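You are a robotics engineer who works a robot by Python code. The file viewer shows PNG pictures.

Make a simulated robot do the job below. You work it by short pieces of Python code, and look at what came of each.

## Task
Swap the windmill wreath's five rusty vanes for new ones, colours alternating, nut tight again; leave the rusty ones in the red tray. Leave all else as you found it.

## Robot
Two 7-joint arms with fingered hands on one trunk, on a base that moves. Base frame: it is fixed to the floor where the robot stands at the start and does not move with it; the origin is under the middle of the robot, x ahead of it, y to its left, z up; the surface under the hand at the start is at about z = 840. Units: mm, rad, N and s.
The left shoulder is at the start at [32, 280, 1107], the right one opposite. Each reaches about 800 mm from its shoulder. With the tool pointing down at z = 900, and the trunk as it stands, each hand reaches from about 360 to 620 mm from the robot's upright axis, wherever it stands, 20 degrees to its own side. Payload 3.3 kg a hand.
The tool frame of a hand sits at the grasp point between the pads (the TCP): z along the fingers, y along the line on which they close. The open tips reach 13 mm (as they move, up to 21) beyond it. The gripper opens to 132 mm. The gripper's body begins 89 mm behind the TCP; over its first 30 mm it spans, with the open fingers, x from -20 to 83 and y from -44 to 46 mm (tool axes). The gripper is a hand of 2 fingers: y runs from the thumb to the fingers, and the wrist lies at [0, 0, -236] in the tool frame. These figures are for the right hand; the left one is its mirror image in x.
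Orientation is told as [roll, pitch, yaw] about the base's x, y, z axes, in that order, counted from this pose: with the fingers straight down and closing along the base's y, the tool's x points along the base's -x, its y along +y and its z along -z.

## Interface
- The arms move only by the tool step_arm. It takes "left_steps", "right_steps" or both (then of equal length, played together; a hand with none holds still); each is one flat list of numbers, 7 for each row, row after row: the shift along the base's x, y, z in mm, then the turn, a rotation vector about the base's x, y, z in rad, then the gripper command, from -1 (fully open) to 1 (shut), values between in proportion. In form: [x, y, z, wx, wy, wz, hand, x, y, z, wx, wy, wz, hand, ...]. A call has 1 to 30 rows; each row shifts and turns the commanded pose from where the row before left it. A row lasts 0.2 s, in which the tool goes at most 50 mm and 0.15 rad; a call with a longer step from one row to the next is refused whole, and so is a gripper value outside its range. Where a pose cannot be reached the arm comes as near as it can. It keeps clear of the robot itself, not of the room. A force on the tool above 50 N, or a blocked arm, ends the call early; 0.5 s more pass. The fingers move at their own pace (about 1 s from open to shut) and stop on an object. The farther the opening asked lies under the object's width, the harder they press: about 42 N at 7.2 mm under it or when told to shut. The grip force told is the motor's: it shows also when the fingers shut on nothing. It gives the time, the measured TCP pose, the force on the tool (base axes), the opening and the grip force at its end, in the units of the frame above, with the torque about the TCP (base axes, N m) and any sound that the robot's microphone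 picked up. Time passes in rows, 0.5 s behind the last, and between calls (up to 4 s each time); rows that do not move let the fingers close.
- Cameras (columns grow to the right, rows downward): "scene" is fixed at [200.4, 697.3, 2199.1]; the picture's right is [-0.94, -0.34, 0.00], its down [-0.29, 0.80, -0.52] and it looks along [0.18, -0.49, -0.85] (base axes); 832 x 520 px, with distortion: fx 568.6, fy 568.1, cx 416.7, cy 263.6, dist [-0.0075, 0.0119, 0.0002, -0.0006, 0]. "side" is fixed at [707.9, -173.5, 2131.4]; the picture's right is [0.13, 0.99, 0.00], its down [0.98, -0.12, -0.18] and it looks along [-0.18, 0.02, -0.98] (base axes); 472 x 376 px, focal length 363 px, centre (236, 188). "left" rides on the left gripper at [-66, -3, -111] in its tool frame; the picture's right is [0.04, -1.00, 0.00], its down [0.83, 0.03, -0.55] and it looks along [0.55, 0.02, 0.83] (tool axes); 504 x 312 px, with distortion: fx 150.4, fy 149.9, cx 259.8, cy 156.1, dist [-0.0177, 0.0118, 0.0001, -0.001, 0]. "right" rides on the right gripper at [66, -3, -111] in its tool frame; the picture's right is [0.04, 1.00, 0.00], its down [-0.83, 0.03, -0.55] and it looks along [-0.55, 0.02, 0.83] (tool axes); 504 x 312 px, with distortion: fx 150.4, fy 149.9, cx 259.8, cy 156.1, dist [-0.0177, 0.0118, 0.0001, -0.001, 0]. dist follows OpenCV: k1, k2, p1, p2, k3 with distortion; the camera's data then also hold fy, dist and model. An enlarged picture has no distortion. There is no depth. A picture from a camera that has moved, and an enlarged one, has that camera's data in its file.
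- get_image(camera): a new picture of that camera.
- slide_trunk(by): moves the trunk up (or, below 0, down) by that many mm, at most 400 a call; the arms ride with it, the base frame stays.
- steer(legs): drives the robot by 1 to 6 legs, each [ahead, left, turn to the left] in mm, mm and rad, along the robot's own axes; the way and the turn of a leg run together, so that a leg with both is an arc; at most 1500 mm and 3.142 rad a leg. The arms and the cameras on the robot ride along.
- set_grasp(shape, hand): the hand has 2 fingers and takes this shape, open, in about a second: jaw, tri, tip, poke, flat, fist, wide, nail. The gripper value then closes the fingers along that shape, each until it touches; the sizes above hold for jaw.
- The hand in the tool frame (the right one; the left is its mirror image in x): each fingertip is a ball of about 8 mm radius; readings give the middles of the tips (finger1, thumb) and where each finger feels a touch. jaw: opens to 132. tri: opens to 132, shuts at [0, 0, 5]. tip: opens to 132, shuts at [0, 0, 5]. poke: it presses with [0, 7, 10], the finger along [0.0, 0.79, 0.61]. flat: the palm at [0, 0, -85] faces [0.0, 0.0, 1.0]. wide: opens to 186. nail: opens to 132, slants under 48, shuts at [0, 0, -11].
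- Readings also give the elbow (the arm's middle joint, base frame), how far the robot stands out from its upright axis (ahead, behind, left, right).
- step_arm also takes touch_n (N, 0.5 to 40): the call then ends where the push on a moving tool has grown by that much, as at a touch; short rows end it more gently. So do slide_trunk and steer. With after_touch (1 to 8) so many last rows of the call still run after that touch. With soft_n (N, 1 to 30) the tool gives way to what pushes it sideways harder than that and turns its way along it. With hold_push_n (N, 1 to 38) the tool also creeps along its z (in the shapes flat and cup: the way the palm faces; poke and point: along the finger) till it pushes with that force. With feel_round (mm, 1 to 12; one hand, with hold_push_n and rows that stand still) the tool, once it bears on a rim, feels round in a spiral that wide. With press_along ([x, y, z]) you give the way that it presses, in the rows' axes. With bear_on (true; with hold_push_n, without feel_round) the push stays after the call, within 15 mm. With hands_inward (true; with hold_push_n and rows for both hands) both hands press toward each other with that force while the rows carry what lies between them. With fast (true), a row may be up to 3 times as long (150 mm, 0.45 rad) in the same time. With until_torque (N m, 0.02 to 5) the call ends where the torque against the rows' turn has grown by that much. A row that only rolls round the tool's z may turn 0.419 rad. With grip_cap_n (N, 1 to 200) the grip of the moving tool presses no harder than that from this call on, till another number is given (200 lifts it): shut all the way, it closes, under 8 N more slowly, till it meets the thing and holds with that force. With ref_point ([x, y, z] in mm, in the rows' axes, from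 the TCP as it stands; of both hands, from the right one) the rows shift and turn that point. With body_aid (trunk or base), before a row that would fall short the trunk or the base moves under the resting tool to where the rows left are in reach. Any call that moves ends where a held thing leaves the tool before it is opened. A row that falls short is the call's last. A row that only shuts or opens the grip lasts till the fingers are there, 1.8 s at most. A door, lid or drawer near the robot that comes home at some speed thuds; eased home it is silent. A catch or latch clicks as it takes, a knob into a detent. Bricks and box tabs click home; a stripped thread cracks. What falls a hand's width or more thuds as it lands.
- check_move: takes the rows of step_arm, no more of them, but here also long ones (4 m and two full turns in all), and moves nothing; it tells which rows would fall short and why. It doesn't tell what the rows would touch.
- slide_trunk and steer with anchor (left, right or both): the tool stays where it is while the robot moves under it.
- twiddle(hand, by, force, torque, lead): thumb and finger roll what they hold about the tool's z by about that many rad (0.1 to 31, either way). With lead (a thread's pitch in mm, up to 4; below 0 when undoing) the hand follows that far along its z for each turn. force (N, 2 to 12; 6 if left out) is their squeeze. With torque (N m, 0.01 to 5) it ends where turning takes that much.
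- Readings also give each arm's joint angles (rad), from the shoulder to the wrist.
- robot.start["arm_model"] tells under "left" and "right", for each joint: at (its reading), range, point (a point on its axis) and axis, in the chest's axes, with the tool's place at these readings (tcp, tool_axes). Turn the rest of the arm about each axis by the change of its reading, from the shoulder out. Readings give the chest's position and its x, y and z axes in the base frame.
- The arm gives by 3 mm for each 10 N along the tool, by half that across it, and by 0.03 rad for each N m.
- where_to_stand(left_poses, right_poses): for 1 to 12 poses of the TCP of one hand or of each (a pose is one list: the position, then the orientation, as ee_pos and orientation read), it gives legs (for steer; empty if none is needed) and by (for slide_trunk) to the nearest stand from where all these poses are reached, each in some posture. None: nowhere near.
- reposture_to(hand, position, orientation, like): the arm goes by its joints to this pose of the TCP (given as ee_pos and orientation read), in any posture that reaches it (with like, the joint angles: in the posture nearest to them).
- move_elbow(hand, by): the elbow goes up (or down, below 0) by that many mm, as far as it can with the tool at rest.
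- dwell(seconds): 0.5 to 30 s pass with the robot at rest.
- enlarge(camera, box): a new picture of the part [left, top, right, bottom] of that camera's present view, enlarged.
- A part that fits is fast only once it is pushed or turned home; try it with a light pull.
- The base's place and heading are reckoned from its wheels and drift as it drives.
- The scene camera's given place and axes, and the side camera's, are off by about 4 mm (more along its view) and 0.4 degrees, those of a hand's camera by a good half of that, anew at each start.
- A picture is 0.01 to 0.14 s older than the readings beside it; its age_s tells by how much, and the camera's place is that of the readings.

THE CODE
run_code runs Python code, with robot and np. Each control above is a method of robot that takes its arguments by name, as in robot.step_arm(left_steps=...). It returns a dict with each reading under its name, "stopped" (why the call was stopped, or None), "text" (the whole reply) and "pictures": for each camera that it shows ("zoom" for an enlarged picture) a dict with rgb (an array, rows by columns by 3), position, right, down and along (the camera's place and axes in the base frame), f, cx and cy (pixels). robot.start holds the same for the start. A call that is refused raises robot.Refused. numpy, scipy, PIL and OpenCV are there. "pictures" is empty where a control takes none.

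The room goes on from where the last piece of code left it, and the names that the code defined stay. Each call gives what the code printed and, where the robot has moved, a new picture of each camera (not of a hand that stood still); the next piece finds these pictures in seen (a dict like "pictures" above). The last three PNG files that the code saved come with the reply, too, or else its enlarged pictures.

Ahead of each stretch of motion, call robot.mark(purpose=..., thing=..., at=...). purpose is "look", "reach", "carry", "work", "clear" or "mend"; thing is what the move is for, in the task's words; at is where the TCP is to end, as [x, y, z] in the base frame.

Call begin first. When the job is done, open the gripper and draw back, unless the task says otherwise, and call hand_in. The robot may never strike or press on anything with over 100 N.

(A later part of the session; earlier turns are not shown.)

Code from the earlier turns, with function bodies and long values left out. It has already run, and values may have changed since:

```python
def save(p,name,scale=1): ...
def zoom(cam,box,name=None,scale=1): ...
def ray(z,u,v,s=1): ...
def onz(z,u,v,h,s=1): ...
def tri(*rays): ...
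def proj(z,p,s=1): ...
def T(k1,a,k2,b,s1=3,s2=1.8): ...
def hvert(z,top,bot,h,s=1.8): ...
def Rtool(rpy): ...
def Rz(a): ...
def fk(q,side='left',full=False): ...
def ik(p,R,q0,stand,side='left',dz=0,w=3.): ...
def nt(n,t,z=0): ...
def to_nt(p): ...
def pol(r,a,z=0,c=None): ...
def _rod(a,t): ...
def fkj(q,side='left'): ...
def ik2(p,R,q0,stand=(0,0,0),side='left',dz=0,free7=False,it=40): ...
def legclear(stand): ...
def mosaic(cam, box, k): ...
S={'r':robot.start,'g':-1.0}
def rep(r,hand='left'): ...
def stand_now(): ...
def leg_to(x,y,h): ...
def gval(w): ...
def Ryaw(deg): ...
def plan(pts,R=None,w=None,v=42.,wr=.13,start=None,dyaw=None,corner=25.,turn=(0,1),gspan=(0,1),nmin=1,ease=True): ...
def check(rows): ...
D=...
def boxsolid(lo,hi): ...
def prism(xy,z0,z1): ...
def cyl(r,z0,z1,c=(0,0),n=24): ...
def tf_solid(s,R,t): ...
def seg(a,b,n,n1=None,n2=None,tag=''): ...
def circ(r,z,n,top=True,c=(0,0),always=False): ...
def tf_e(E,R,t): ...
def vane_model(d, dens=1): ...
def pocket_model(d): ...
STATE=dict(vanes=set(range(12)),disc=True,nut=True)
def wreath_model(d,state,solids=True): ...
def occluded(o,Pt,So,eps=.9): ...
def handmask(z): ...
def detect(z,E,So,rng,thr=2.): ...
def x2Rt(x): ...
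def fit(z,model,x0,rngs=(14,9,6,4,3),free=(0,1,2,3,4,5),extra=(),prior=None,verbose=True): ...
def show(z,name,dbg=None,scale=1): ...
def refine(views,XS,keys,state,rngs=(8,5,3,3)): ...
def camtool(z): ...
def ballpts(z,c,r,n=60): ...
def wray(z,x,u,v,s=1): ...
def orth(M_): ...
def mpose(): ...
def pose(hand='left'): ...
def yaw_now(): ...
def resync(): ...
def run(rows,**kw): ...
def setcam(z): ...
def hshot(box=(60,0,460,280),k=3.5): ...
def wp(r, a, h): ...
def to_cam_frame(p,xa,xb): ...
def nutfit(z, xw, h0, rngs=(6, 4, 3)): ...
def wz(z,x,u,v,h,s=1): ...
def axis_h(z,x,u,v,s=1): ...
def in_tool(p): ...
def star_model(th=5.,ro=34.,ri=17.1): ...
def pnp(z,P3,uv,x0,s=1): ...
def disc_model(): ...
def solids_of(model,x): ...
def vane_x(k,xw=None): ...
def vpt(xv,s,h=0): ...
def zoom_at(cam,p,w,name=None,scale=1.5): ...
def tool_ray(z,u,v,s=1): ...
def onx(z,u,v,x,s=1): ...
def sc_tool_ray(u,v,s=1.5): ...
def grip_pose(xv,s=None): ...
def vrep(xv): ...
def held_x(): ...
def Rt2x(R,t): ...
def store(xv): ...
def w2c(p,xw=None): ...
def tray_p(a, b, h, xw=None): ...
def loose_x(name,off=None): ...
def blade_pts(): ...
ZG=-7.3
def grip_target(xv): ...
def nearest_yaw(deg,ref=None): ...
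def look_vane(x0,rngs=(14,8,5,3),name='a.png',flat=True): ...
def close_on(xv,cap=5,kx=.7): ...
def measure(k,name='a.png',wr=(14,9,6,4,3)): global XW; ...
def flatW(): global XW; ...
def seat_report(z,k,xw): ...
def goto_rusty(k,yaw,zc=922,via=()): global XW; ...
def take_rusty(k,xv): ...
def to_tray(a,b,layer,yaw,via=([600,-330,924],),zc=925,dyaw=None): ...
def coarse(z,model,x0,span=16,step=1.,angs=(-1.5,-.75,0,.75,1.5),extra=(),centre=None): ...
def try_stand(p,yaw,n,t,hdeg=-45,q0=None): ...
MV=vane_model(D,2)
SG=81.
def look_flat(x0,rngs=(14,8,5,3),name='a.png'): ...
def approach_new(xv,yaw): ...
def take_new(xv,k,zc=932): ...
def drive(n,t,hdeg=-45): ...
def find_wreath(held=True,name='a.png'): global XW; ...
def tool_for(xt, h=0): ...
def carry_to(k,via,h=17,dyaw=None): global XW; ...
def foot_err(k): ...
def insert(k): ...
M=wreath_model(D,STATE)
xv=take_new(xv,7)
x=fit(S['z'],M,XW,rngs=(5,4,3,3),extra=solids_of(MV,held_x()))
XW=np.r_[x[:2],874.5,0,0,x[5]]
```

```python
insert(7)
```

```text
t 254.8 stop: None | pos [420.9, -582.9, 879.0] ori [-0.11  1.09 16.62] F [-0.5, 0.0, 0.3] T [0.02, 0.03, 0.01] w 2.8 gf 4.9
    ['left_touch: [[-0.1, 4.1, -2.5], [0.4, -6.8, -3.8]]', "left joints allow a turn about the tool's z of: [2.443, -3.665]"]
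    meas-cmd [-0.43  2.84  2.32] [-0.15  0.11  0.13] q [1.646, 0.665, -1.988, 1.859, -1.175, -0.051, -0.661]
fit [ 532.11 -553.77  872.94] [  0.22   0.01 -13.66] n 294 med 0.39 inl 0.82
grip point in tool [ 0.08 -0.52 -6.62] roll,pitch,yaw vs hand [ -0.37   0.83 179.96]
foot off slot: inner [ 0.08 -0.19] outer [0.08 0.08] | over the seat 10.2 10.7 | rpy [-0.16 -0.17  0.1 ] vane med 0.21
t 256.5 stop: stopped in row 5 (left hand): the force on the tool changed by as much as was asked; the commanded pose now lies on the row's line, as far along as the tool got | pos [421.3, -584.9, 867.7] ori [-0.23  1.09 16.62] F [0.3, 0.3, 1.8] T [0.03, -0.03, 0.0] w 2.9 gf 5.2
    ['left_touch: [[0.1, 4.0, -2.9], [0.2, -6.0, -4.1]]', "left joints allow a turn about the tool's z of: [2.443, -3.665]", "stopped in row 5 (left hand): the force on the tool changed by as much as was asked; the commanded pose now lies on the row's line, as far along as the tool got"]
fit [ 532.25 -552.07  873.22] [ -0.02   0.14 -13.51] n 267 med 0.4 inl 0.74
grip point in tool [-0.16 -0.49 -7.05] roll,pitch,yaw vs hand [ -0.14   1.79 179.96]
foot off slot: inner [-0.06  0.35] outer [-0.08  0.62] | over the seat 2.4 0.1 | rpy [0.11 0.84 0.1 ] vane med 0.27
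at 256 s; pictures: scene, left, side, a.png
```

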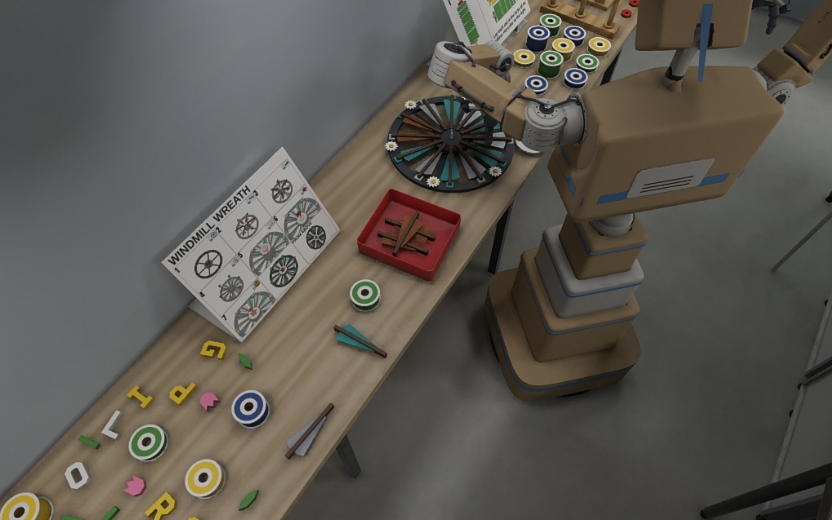

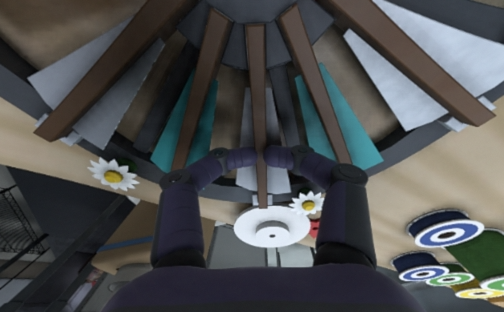

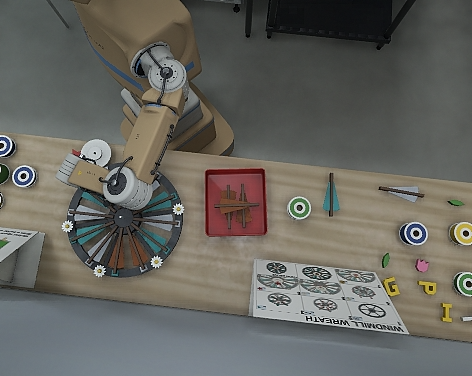

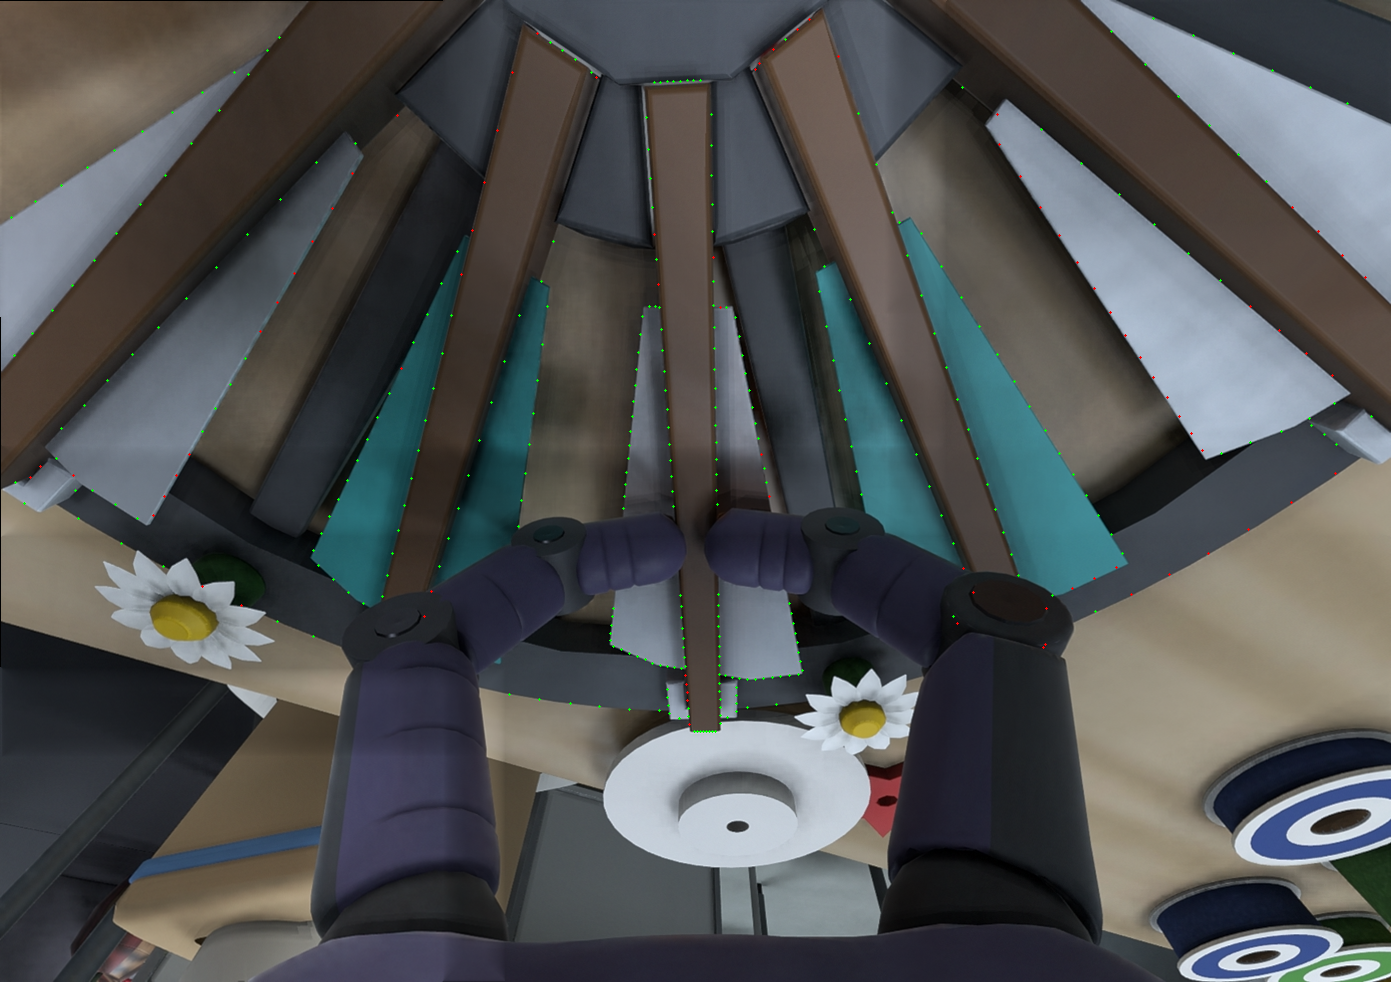

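```python
robot.mark(purpose='clear',thing='new vane',at=(S['cp']+[0,0,50]).tolist())
run([[0,0,0,0,0,0,gval(17)]])
z=hshot();S['z']=z
xv=fit(z,MV,vane_x(7),rngs=(5,4,3));XW=fit(z,M,XW,rngs=(5,3),extra=solids_of(MV,xv));show(z,'a.png')
seat_report(z,7,XW)
STATE['vanes']=set(range(12)); M=wreath_model(D,STATE)
```

```text
t 257.6 stop: None | pos [420.8, -585.4, 867.7] ori [-0.23  1.09 16.62] F [-0.6, 0.5, -0.1] T [0.02, -0.01, 0.01] w 15.8 gf 0.0
    ['left_mean force: [0.23, 0.04, 0.37]', "left joints allow a turn about the tool's z of: [2.443, -3.665]"]
    meas-cmd [-0.5 -0.5  0. ] [0. 0. 0.] q [1.62, 0.656, -1.993, 1.838, -1.157, -0.068, -0.674]
fit [ 499.32 -562.12  875.19] [  0.38  -0.46 196.53] n 160 med 0.2 inl 0.94
fit [ 532.76 -551.63  873.28] [ -0.02   0.14 -13.52] n 267 med 0.4 inl 0.76
vane 7 inner [0.33 0.56 3.09] outer [0.3  0.74 0.29] rpy [-0.15  1.03  0.06] n 160 med 0.24
at 258 s; pictures: scene, left, side, a.png
```

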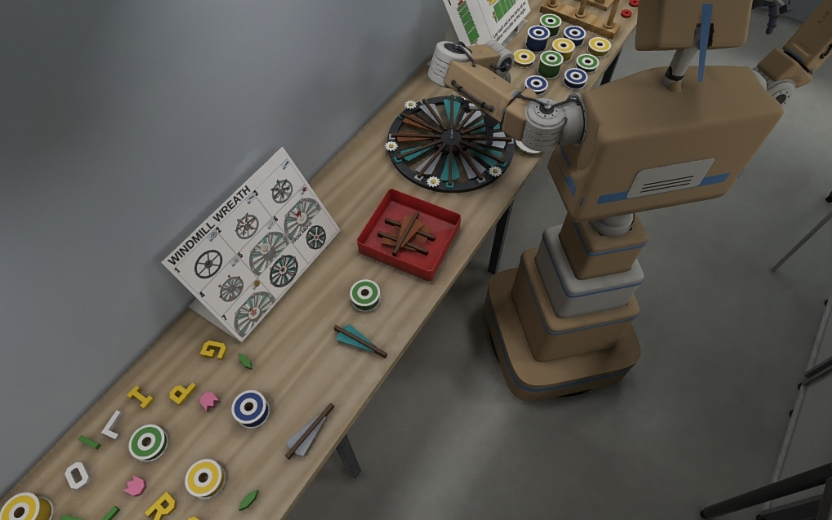

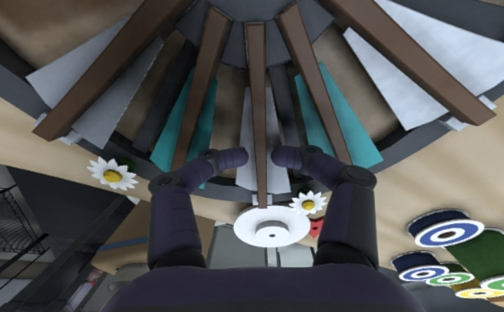

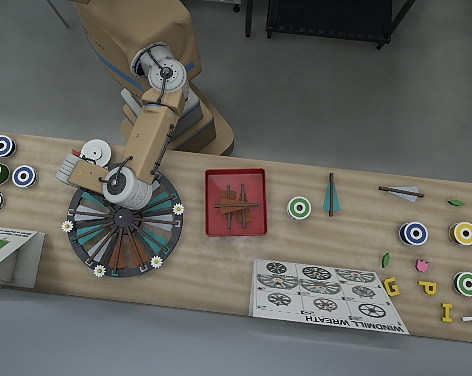

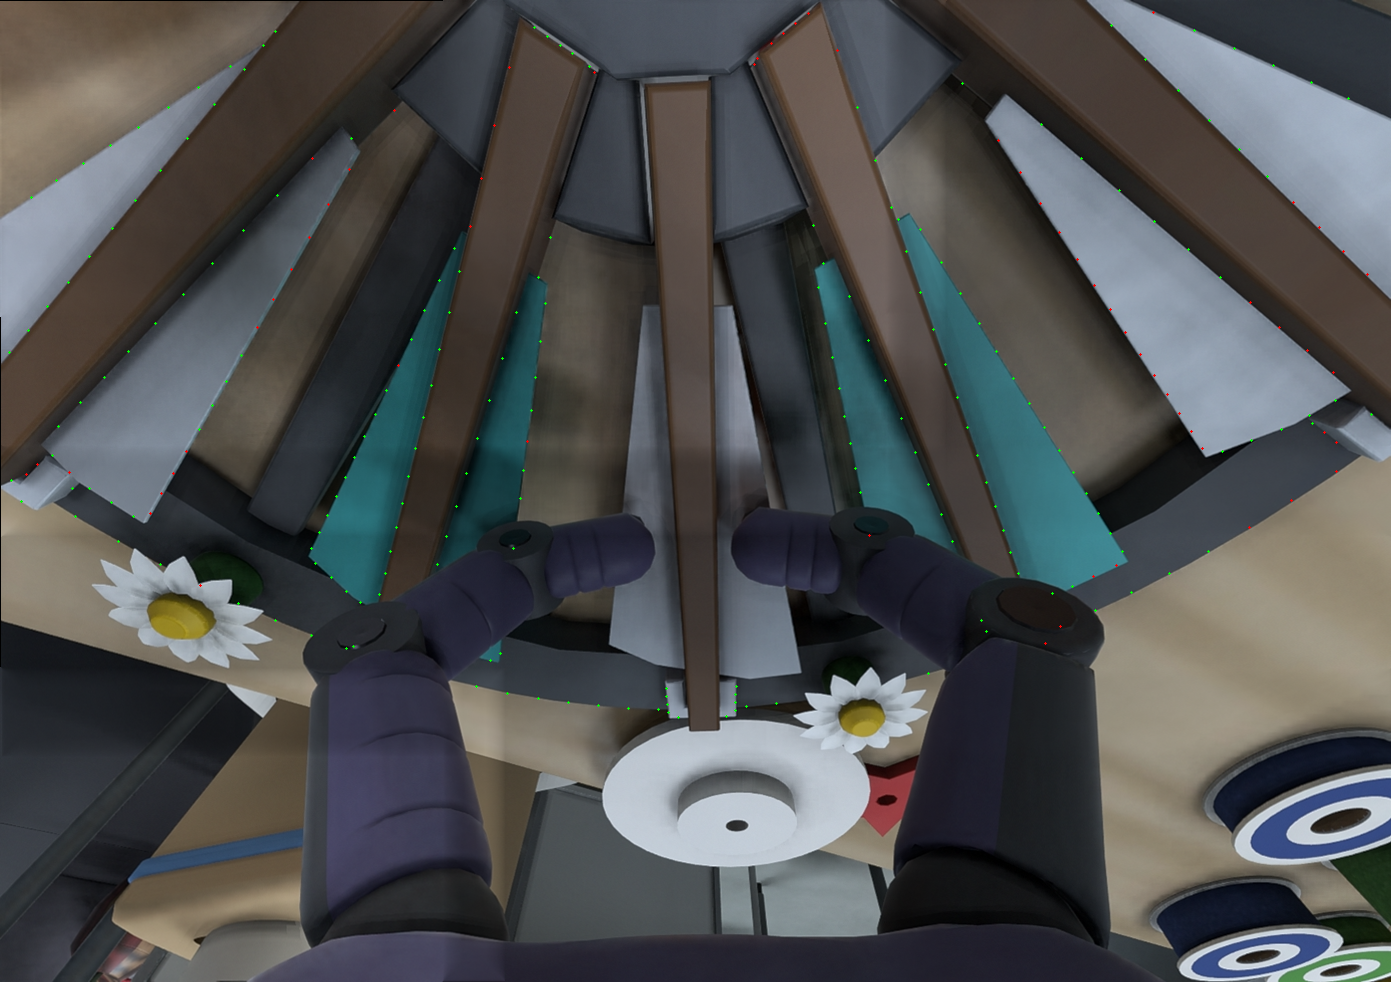

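```python
XW=np.r_[XW[:2],874.,0,0,XW[5]]
xv=goto_rusty(0,-13.3,zc=922)
for k in (4,5,6,7,8,9): 
    try: seat_report(S['z'],k,XW)
    except Exception as e: print(k,e)
```

```text
check 11 every row is in reach
left fingertips at the last pose, as now bent (base frame): [[649.0, -561.0, 880.0], [641.0, -594.0, 881.0]]
t 260.4 stop: None | pos [645.9, -577.0, 869.9] ori [  0.23   0.17 -13.58] F [-0.1, 1.6, -0.3] T [-0.02, -0.04, 0.04] w 15.9 gf 0.1
    ["left joints allow a turn about the tool's z of: [1.047, -5.585]"]
    meas-cmd [0.96 0.99 0.6 ] [ 0.26  0.11 -0.06] q [1.574, 0.599, -2.169, 0.756, -1.126, 0.421, -2.105]
fit [ 530.72 -551.73  872.7 ] [ -0.2   -0.15 -13.42] n 739 med 0.4 inl 0.82
fit [ 564.12 -559.83  873.05] [  0.09   0.   -13.4 ] n 158 med 0.47 inl 0.68
grip point in tool [ 1.83 -1.07 -3.72] roll,pitch,yaw vs hand [0.09 0.02 0.12]
vane 4 inner [ 1.56  1.55 -1.03] outer [ 1.53 -1.26  0.74] rpy [ 1.36 -0.65 -1.03] n 82 med 0.21
vane 5 inner [ 0.96  0.24 -0.48] outer [ 0.95 -0.38  0.23] rpy [ 1.67 -0.26 -0.23] n 109 med 0.17
vane 6 inner [15.86 -1.01 -6.94] outer [ 15.76   1.03 -12.17] rpy [0.78 1.92 0.75] n 120 med 0.35
vane 7 inner [ 3.39 -0.84 -1.54] outer [ 3.39 -0.48 -1.29] rpy [-0.83 -0.09  0.13] n 102 med 0.24
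vane 8 inner [-7.88 10.81  6.94] outer [-8.14  2.66  3.1 ] rpy [-0.08  1.41 -2.99] n 51 med 0.86
vane 9 inner [-1.27  3.08  1.89] outer [-1.3   0.01  0.55] rpy [-1.16  0.49 -1.12] n 72 med 0.32
at 260 s; pictures: scene, left, side, a.png
```

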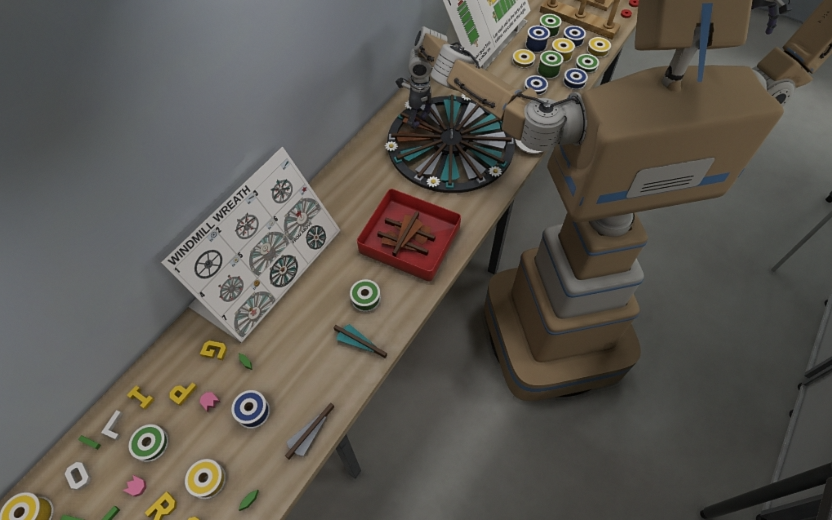

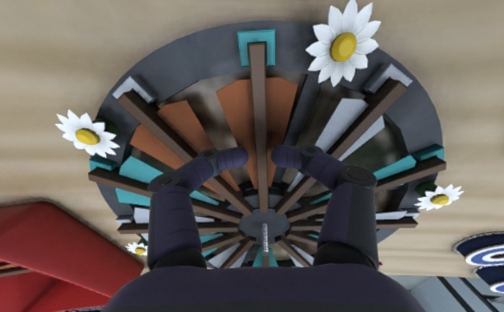

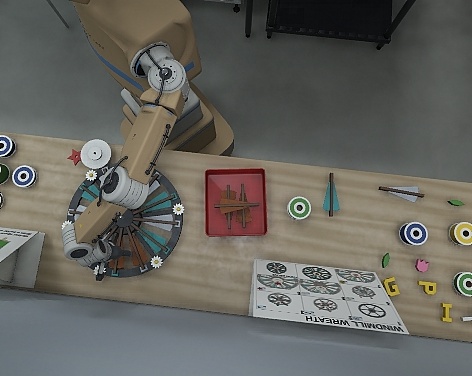

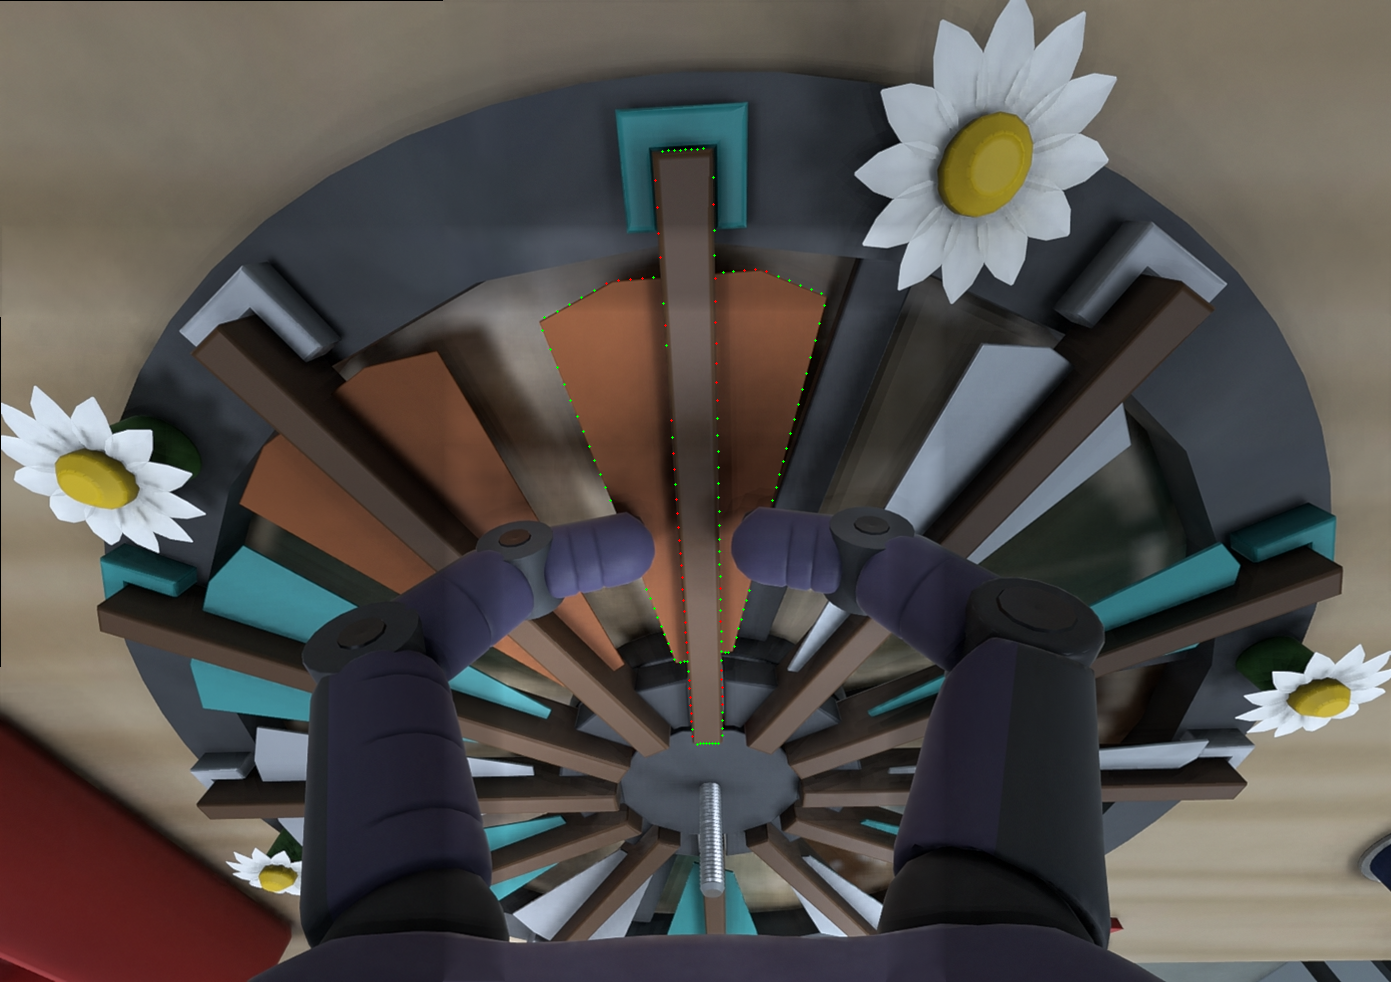

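```python
zz=zoom('left',[212,215,316,280],'b.png')
xv=take_rusty(0,xv); M=wreath_model(D,STATE); print(STATE, xv)
```

```text
t 262.2 stop: None | pos [644.6, -578.0, 867.5] ori [  0.23   0.11 -13.52] F [1.9, -0.2, 2.2] T [0.01, 0.0, -0.01] w 5.5 gf 5.4
    ['left_touch: [[0.7, 3.5, -3.2], [0.2, -6.1, -5.2]]', "left joints allow a turn about the tool's z of: [1.222, -5.934]"]
    meas-cmd [1.02 0.15 1.74] [0.25 0.06 0.  ] q [1.569, 0.602, -2.162, 0.77, -1.119, 0.407, -2.094]
fit [ 563.79 -559.97  872.84] [ -0.13   0.17 -13.48] n 144 med 0.28 inl 0.79
grip point in tool [ 0.84 -0.92 -6.9 ] roll,pitch,yaw vs hand [-0.16  0.14  0.04]
t 263.3 stop: None | pos [643.4, -577.5, 885.1] ori [  0.11   0.17 -13.58] F [0.0, 0.7, 0.0] T [0.02, 0.01, -0.03] w 4.9 gf 5.4
    ['left_touch: [[-0.1, 3.5, -4.4], [0.1, -6.2, -4.0]]', "left joints allow a turn about the tool's z of: [1.047, -5.76]"]
    meas-cmd [-0.18  0.65 -0.66] [ 0.15  0.14 -0.06] q [1.621, 0.63, -2.149, 0.829, -1.162, 0.389, -2.087]
fit [ 564.43 -560.    888.22] [  1.    -2.86 -13.56] n 148 med 0.23 inl 0.85
grip point in tool [ 0.28 -0.97 -6.07] roll,pitch,yaw vs hand [ 1.64 -2.55 -0.07]
{'vanes': {1, 2, 3, 4, 5, 6, 7, 8, 9, 10, 11}, 'disc': False, 'nut': False} [ 564.43 -560.    888.22    0.02   -0.05   -0.24]
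at 263 s; pictures: scene, left, side, b.png, a.png
```

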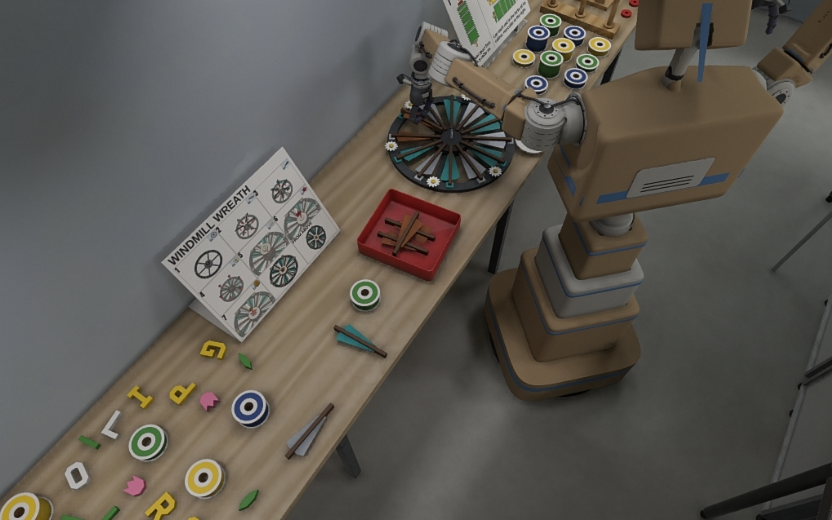

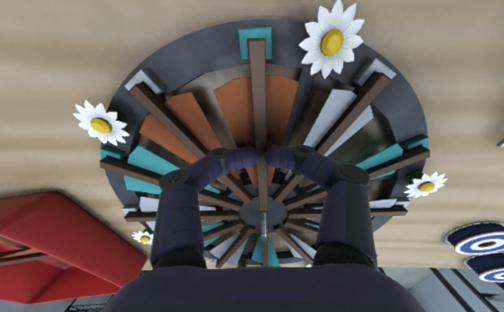

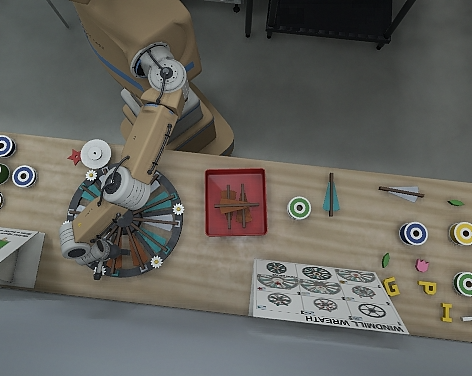

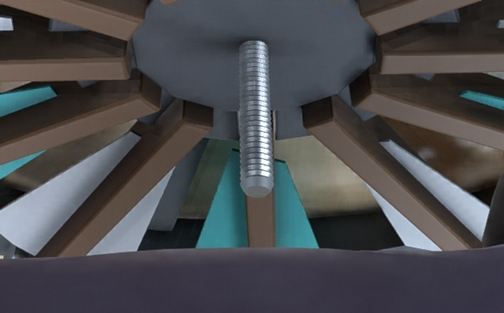

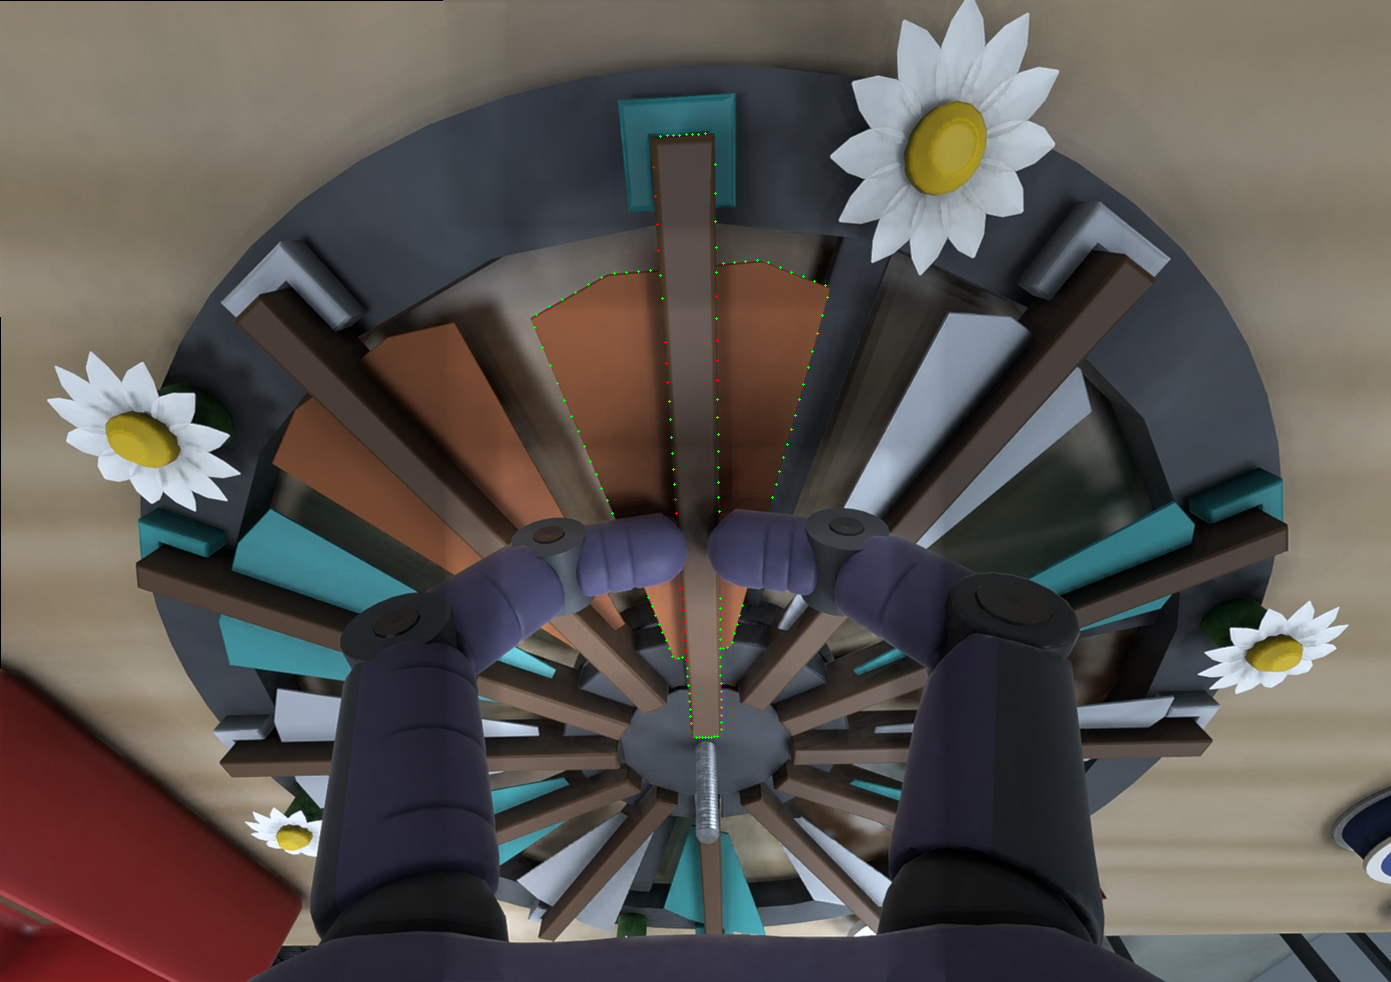

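```python
ok=to_tray(48,0,1,84.6,via=(),zc=927)
```

```text
check 22 left hand would fall short: row 13, 14, 15, 16, 17, 18, 19 (row 13: joint 5 at its end (1 is at the shoulder); short by 21.0 mm and 0.105 rad; another posture of the arm reaches the last pose; with body_aid the robot looks for a place from which the rows are in reach)
left fingertips at the last pose, as now bent (base frame): [[568.0, -163.0, 889.0], [588.0, -165.0, 890.0]]
at 263 s; pictures: scene, side
```

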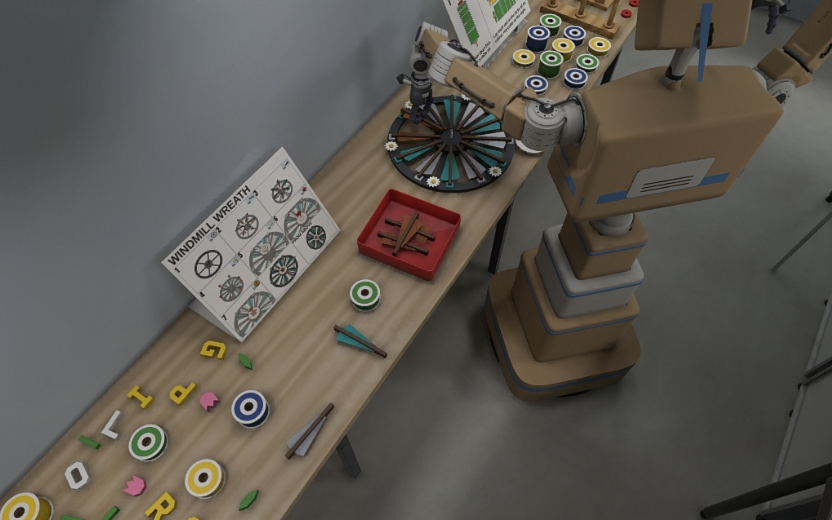

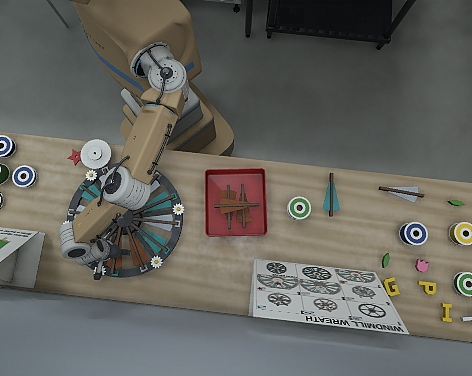

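```python
p=tray_p(48,0,0);p[2]=856.3+17
print(p)
import io,contextlib
def qcheck(rows):
    b=io.StringIO()
    with contextlib.redirect_stdout(b): t=check(rows)
    return t.split('\n')[0][:170]
for via in [(),([600,-330,924],),([570,-400,924],),([560,-450,924],[590,-300,924]),([650,-330,924],),([680,-330,924],)]:
    for turn in [(.08,.75),(.08,.9),(.25,.9),(.08,.55)]:
        rows=plan([S['cp']*[1,1,0]+[0,0,926]]+[np.array(v,float) for v in via]+[p*[1,1,0]+[0,0,924],p+[0,0,4.5]],Ryaw(84.6),corner=28,turn=turn,v=38)
        print(via,turn,len(rows),qcheck(rows))
```

```text
[ 576.2  -164.58  873.3 ]
() (0.08, 0.75) 22 every row is in reach
() (0.08, 0.9) 18 every row is in reach
() (0.25, 0.9) 22 left hand would fall short: row 13, 14, 15, 16, 17, 18, 19 (row 13: joint 5 at its end (1 is at the shoulder); short by 22.0 mm and 0.122 rad; another posture of the arm 
() (0.08, 0.55) 30 left hand would fall short: row 17, 18, 19, 20, 21, 22, 23, 24, 25, 26, 27 (row 17: joint 3, 5 at its end (1 is at the shoulder); short by 10.0 mm and 0.035 rad; another 
([600, -330, 924],) (0.08, 0.75) 22 every row is in reach
([600, -330, 924],) (0.08, 0.9) 18 every row is in reach
([600, -330, 924],) (0.25, 0.9) 22 every row is in reach
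([600, -330, 924],) (0.08, 0.55) 30 left hand would fall short: row 17, 18, 19, 20, 21, 22, 23, 24, 25, 26, 27 (row 17: joint 3, 5 at its end (1 is at the shoulder); short by 11.0 mm and 0.035 rad; another 
([570, -400, 924],) (0.08, 0.75) 22 every row is in reach
([570, -400, 924],) (0.08, 0.9) 18 left hand would fall short: row 10 (row 10: joint 5 at its end (1 is at the shoulder); short by 10.0 mm and 0.035 rad; another posture of the arm reaches the last pose; w
([570, -400, 924],) (0.25, 0.9) 22 every row is in reach
([570, -400, 924],) (0.08, 0.55) 30 left hand would fall short: row 17, 18, 19, 20, 21, 22, 23, 24, 25, 26, 27 (row 17: joint 5 at its end (1 is at the shoulder); short by 17.0 mm and 0.052 rad; another pos
([560, -450, 924], [590, -300, 924]) (0.08, 0.75) 22 every row is in reach
([560, -450, 924], [590, -300, 924]) (0.08, 0.9) 18 every row is in reach
([560, -450, 924], [590, -300, 924]) (0.25, 0.9) 22 every row is in reach
([560, -450, 924], [590, -300, 924]) (0.08, 0.55) 30 left hand would fall short: row 17, 18, 19, 20, 21, 22, 23, 24, 25, 26, 27 (row 17: joint 3, 5 at its end (1 is at the shoulder); short by 11.0 mm and 0.035 rad; another 
([650, -330, 924],) (0.08, 0.75) 22 every row is in reach
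([650, -330, 924],) (0.08, 0.9) 18 every row is in reach
([650, -330, 924],) (0.25, 0.9) 22 every row is in reach
([650, -330, 924],) (0.08, 0.55) 30 left hand would fall short: row 18, 19, 20, 21, 22, 23, 24, 25, 26, 27 (row 18: joint 3, 5 at its end (1 is at the shoulder); short by 8.0 mm and 0.0 rad; another posture
([680, -330, 924],) (0.08, 0.75) 22 every row is in reach
([680, -330, 924],) (0.08, 0.9) 18 every row is in reach
([680, -330, 924],) (0.25, 0.9) 22 every row is in reach
([680, -330, 924],) (0.08, 0.55) 30 every row is in reach
at 263 s; pictures: scene, side
```

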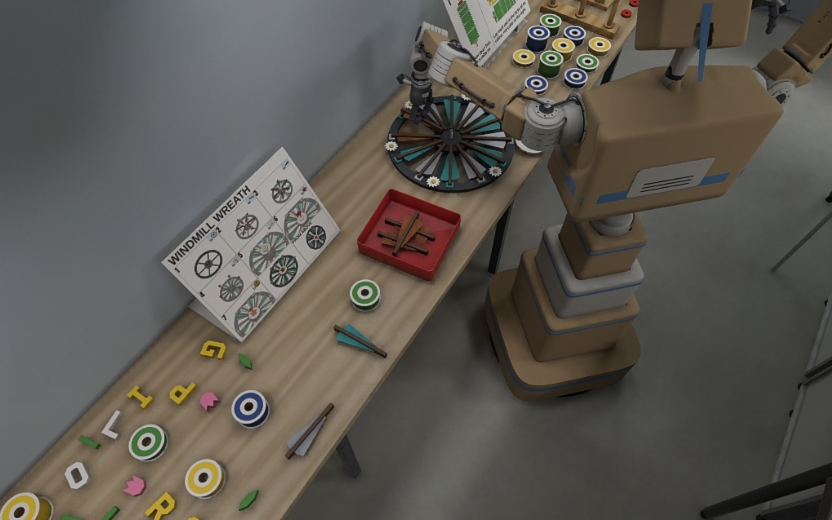

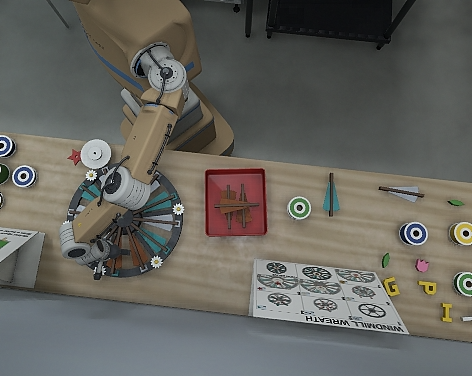

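```python
ok=to_tray(48,0,1,84.6,via=([675,-330,925],),zc=926)
```

```text
check 22 every row is in reach
left fingertips at the last pose, as now bent (base frame): [[567.0, -164.0, 889.0], [587.0, -166.0, 890.0]]
t 269.3 stop: None | pos [576.1, -165.7, 876.9] ori [ 0.4  -0.06 84.28] F [0.7, -0.1, 0.5] T [0.0, -0.03, -0.01] w 4.2 gf 5.1
    ['left_touch: [[0.2, 3.6, -3.7], [-0.1, -5.8, -3.7]]', "left joints allow a turn about the tool's z of: [2.269, -3.84]"]
    meas-cmd [-0.1  -1.12 -0.9 ] [ 0.1   0.39 -0.32] q [1.059, 2.004, -1.695, 1.827, -0.939, 0.065, -0.822]
t 270.5 stop: stopped in row 3 (left hand): the force on the tool changed by as much as was asked; the commanded pose now lies on the row's line, as far along as the tool got | pos [576.9, -164.6, 874.1] ori [ 0.46 -0.11 84.4 ] F [0.3, 1.3, -0.3] T [0.0, -0.03, 0.0] w 4.2 gf 5.1
    ['left_touch: [[0.0, 3.1, -4.4], [-0.9, -6.4, -4.4]]', "left joints allow a turn about the tool's z of: [2.269, -4.014]", "stopped in row 3 (left hand): the force on the tool changed by as much as was asked; the commanded pose now lies on the row's line, as far along as the tool got"]
fit [ 569.88 -245.55  880.66] [-0.15  0.92 84.03] n 152 med 0.32 inl 0.8
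grip point in tool [ 0.24 -1.39 -6.22] roll,pitch,yaw vs hand [ 0.44  0.36 -0.37]
at 271 s; pictures: scene, left, side, a.png
```

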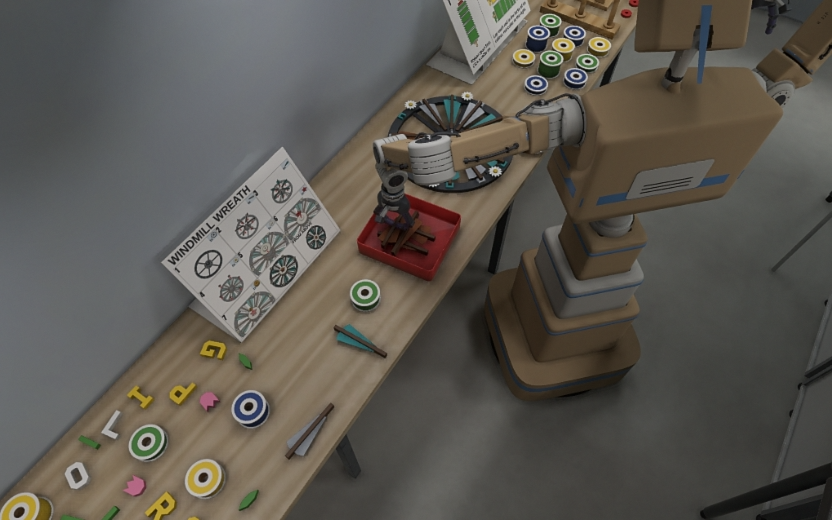

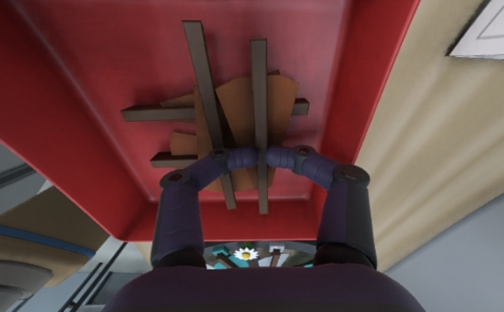

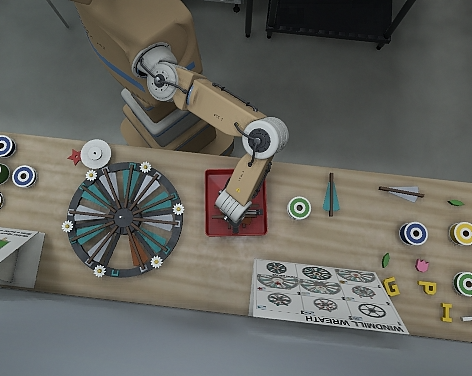

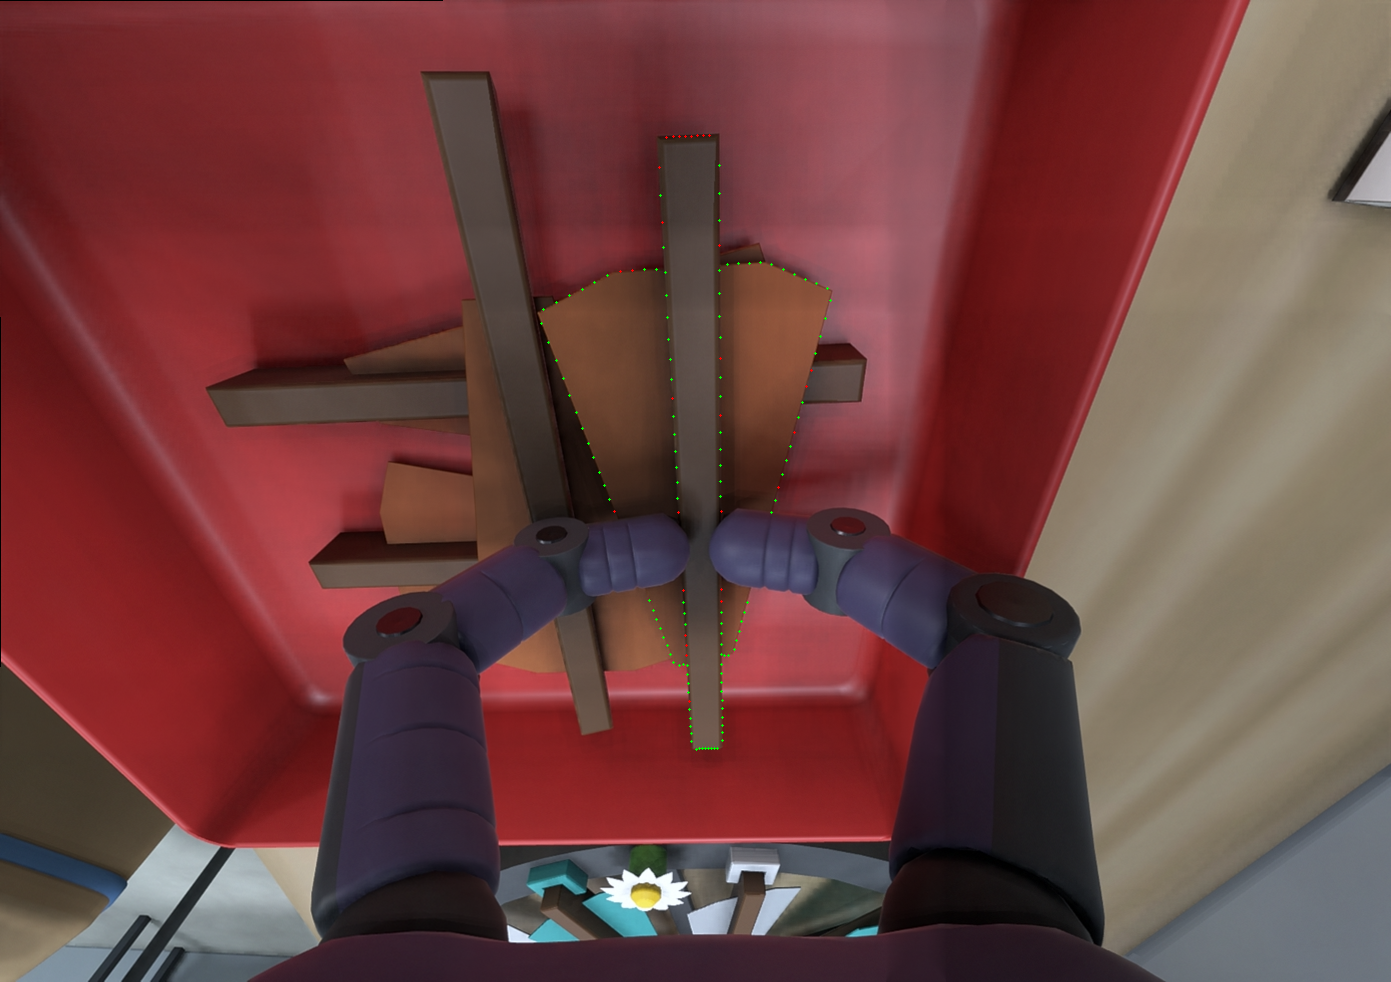

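```python
x=loose_x('TB');p=vpt(x,SG)+[0,0,ZG];print(p)
for n,t in [(-280,-411),(-280,-300),(-280,-200),(-275,-120),(-275,-35)]:
    print(n,t,[(o[1],o[2],np.round(o[0],2).tolist()) for o in try_stand(p,-10.4,n,t)])
rows=plan([S['cp']*[1,1,0]+[0,0,935],p*[1,1,0]+[0,0,930],p],Ryaw(-10.4),corner=22,turn=(.15,.85),v=38)
print(len(rows),qcheck(rows))
```

```text
[543.33 182.88 850.7 ]
-280 -411 [(np.float64(108.3), np.float64(0.0), [1.25, 2.14, -2.57, 0.79, -0.33, 0.94, -2.94]), (np.float64(63.8), np.float64(0.0), [1.29, 2.13, -2.57, 0.96, -0.36, 0.65, -3.0])]
-280 -300 [(np.float64(0.1), np.float64(0.16), [0.74, 2.14, -2.41, 1.35, 0.08, 0.65, -2.67]), (np.float64(0.3), np.float64(0.0), [1.18, 2.1, -2.57, 1.21, -0.21, 0.58, -2.87])]
-280 -200 [(np.float64(0.0), np.float64(0.41), [0.2, 2.16, -2.1, 1.84, 0.31, 0.33, -2.5]), (np.float64(0.1), np.float64(0.33), [0.42, 1.97, -2.23, 1.72, 0.26, 0.23, -2.49])]
-275 -120 [(np.float64(0.1), np.float64(0.28), [0.28, 2.29, -1.89, 2.16, 0.02, 0.11, -2.51]), (np.float64(0.0), np.float64(0.47), [0.57, 2.08, -2.06, 2.03, -0.07, -0.02, -2.54])]
-275 -35 [(np.float64(0.1), np.float64(0.1), [0.73, 2.32, -1.68, 2.41, -0.6, -0.12, -2.31]), (np.float64(0.1), np.float64(0.24), [0.89, 2.09, -1.97, 2.27, -0.5, -0.28, -2.38])]
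20 left hand would fall short: row 16, 17, 18, 19, 20 (row 16: joint 3, 7 at its end (1 is at the shoulder); short by 20.0 mm and 0.105 rad; the last pose is in reach with t
at 271 s; pictures: scene, side
```

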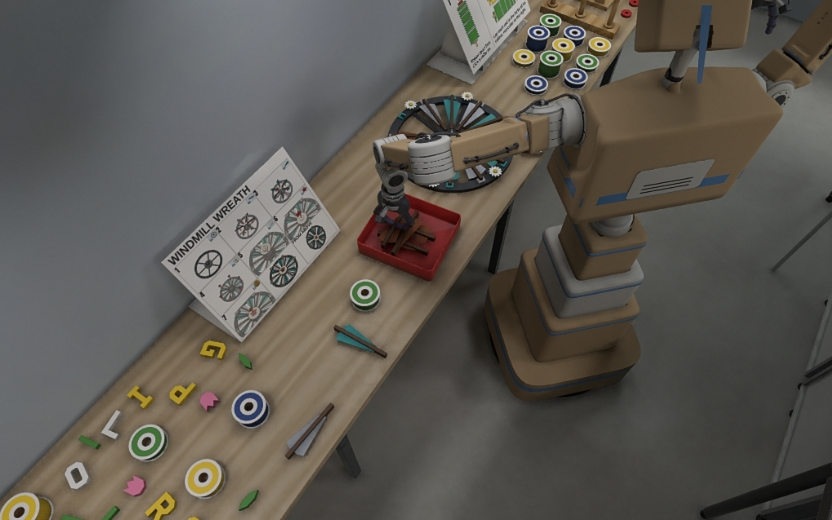

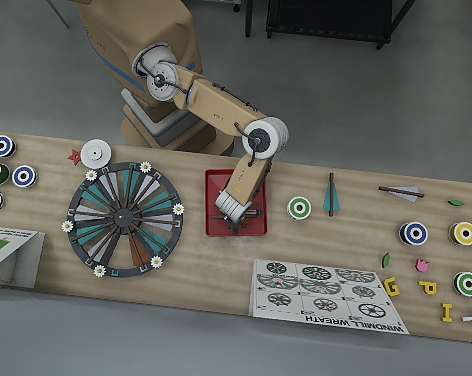

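```python
s0=to_nt(np.r_[stand_now()[:2],0]);pn=to_nt(p);print(s0,pn)
for st_ in [(-280,-200),(-280,-160),(-290,-160),(-280,-120),(-300,-120)]:
    e=nt(pn[0]-st_[0]+s0[0],pn[1]-st_[1]+s0[1]);e=np.r_[e[:2],0]
    rows=plan([S['cp']*[1,1,0]+[0,0,935],e+[0,0,935]],Ryaw(-10.4),corner=22,turn=(.25,1),v=38)
    rows2=plan([e+[0,0,850]],start=(e+[0,0,935],Ryaw(-10.4)))
    print(st_,e,len(rows),qcheck(np.r_[rows,rows2]))
```

```text
[-280.72 -410.67] [106.16 303.81]
(-280, -200) [493.81 -21.89   0.  ] 19 every row is in reach
(-280, -160) [484.54 -60.8    0.  ] 19 every row is in reach
(-290, -160) [494.26 -63.12   0.  ] 19 every row is in reach
(-280, -120) [475.27 -99.72   0.  ] 19 every row is in reach
(-300, -120) [ 494.72 -104.35    0.  ] 19 every row is in reach
at 271 s; pictures: scene, side
```

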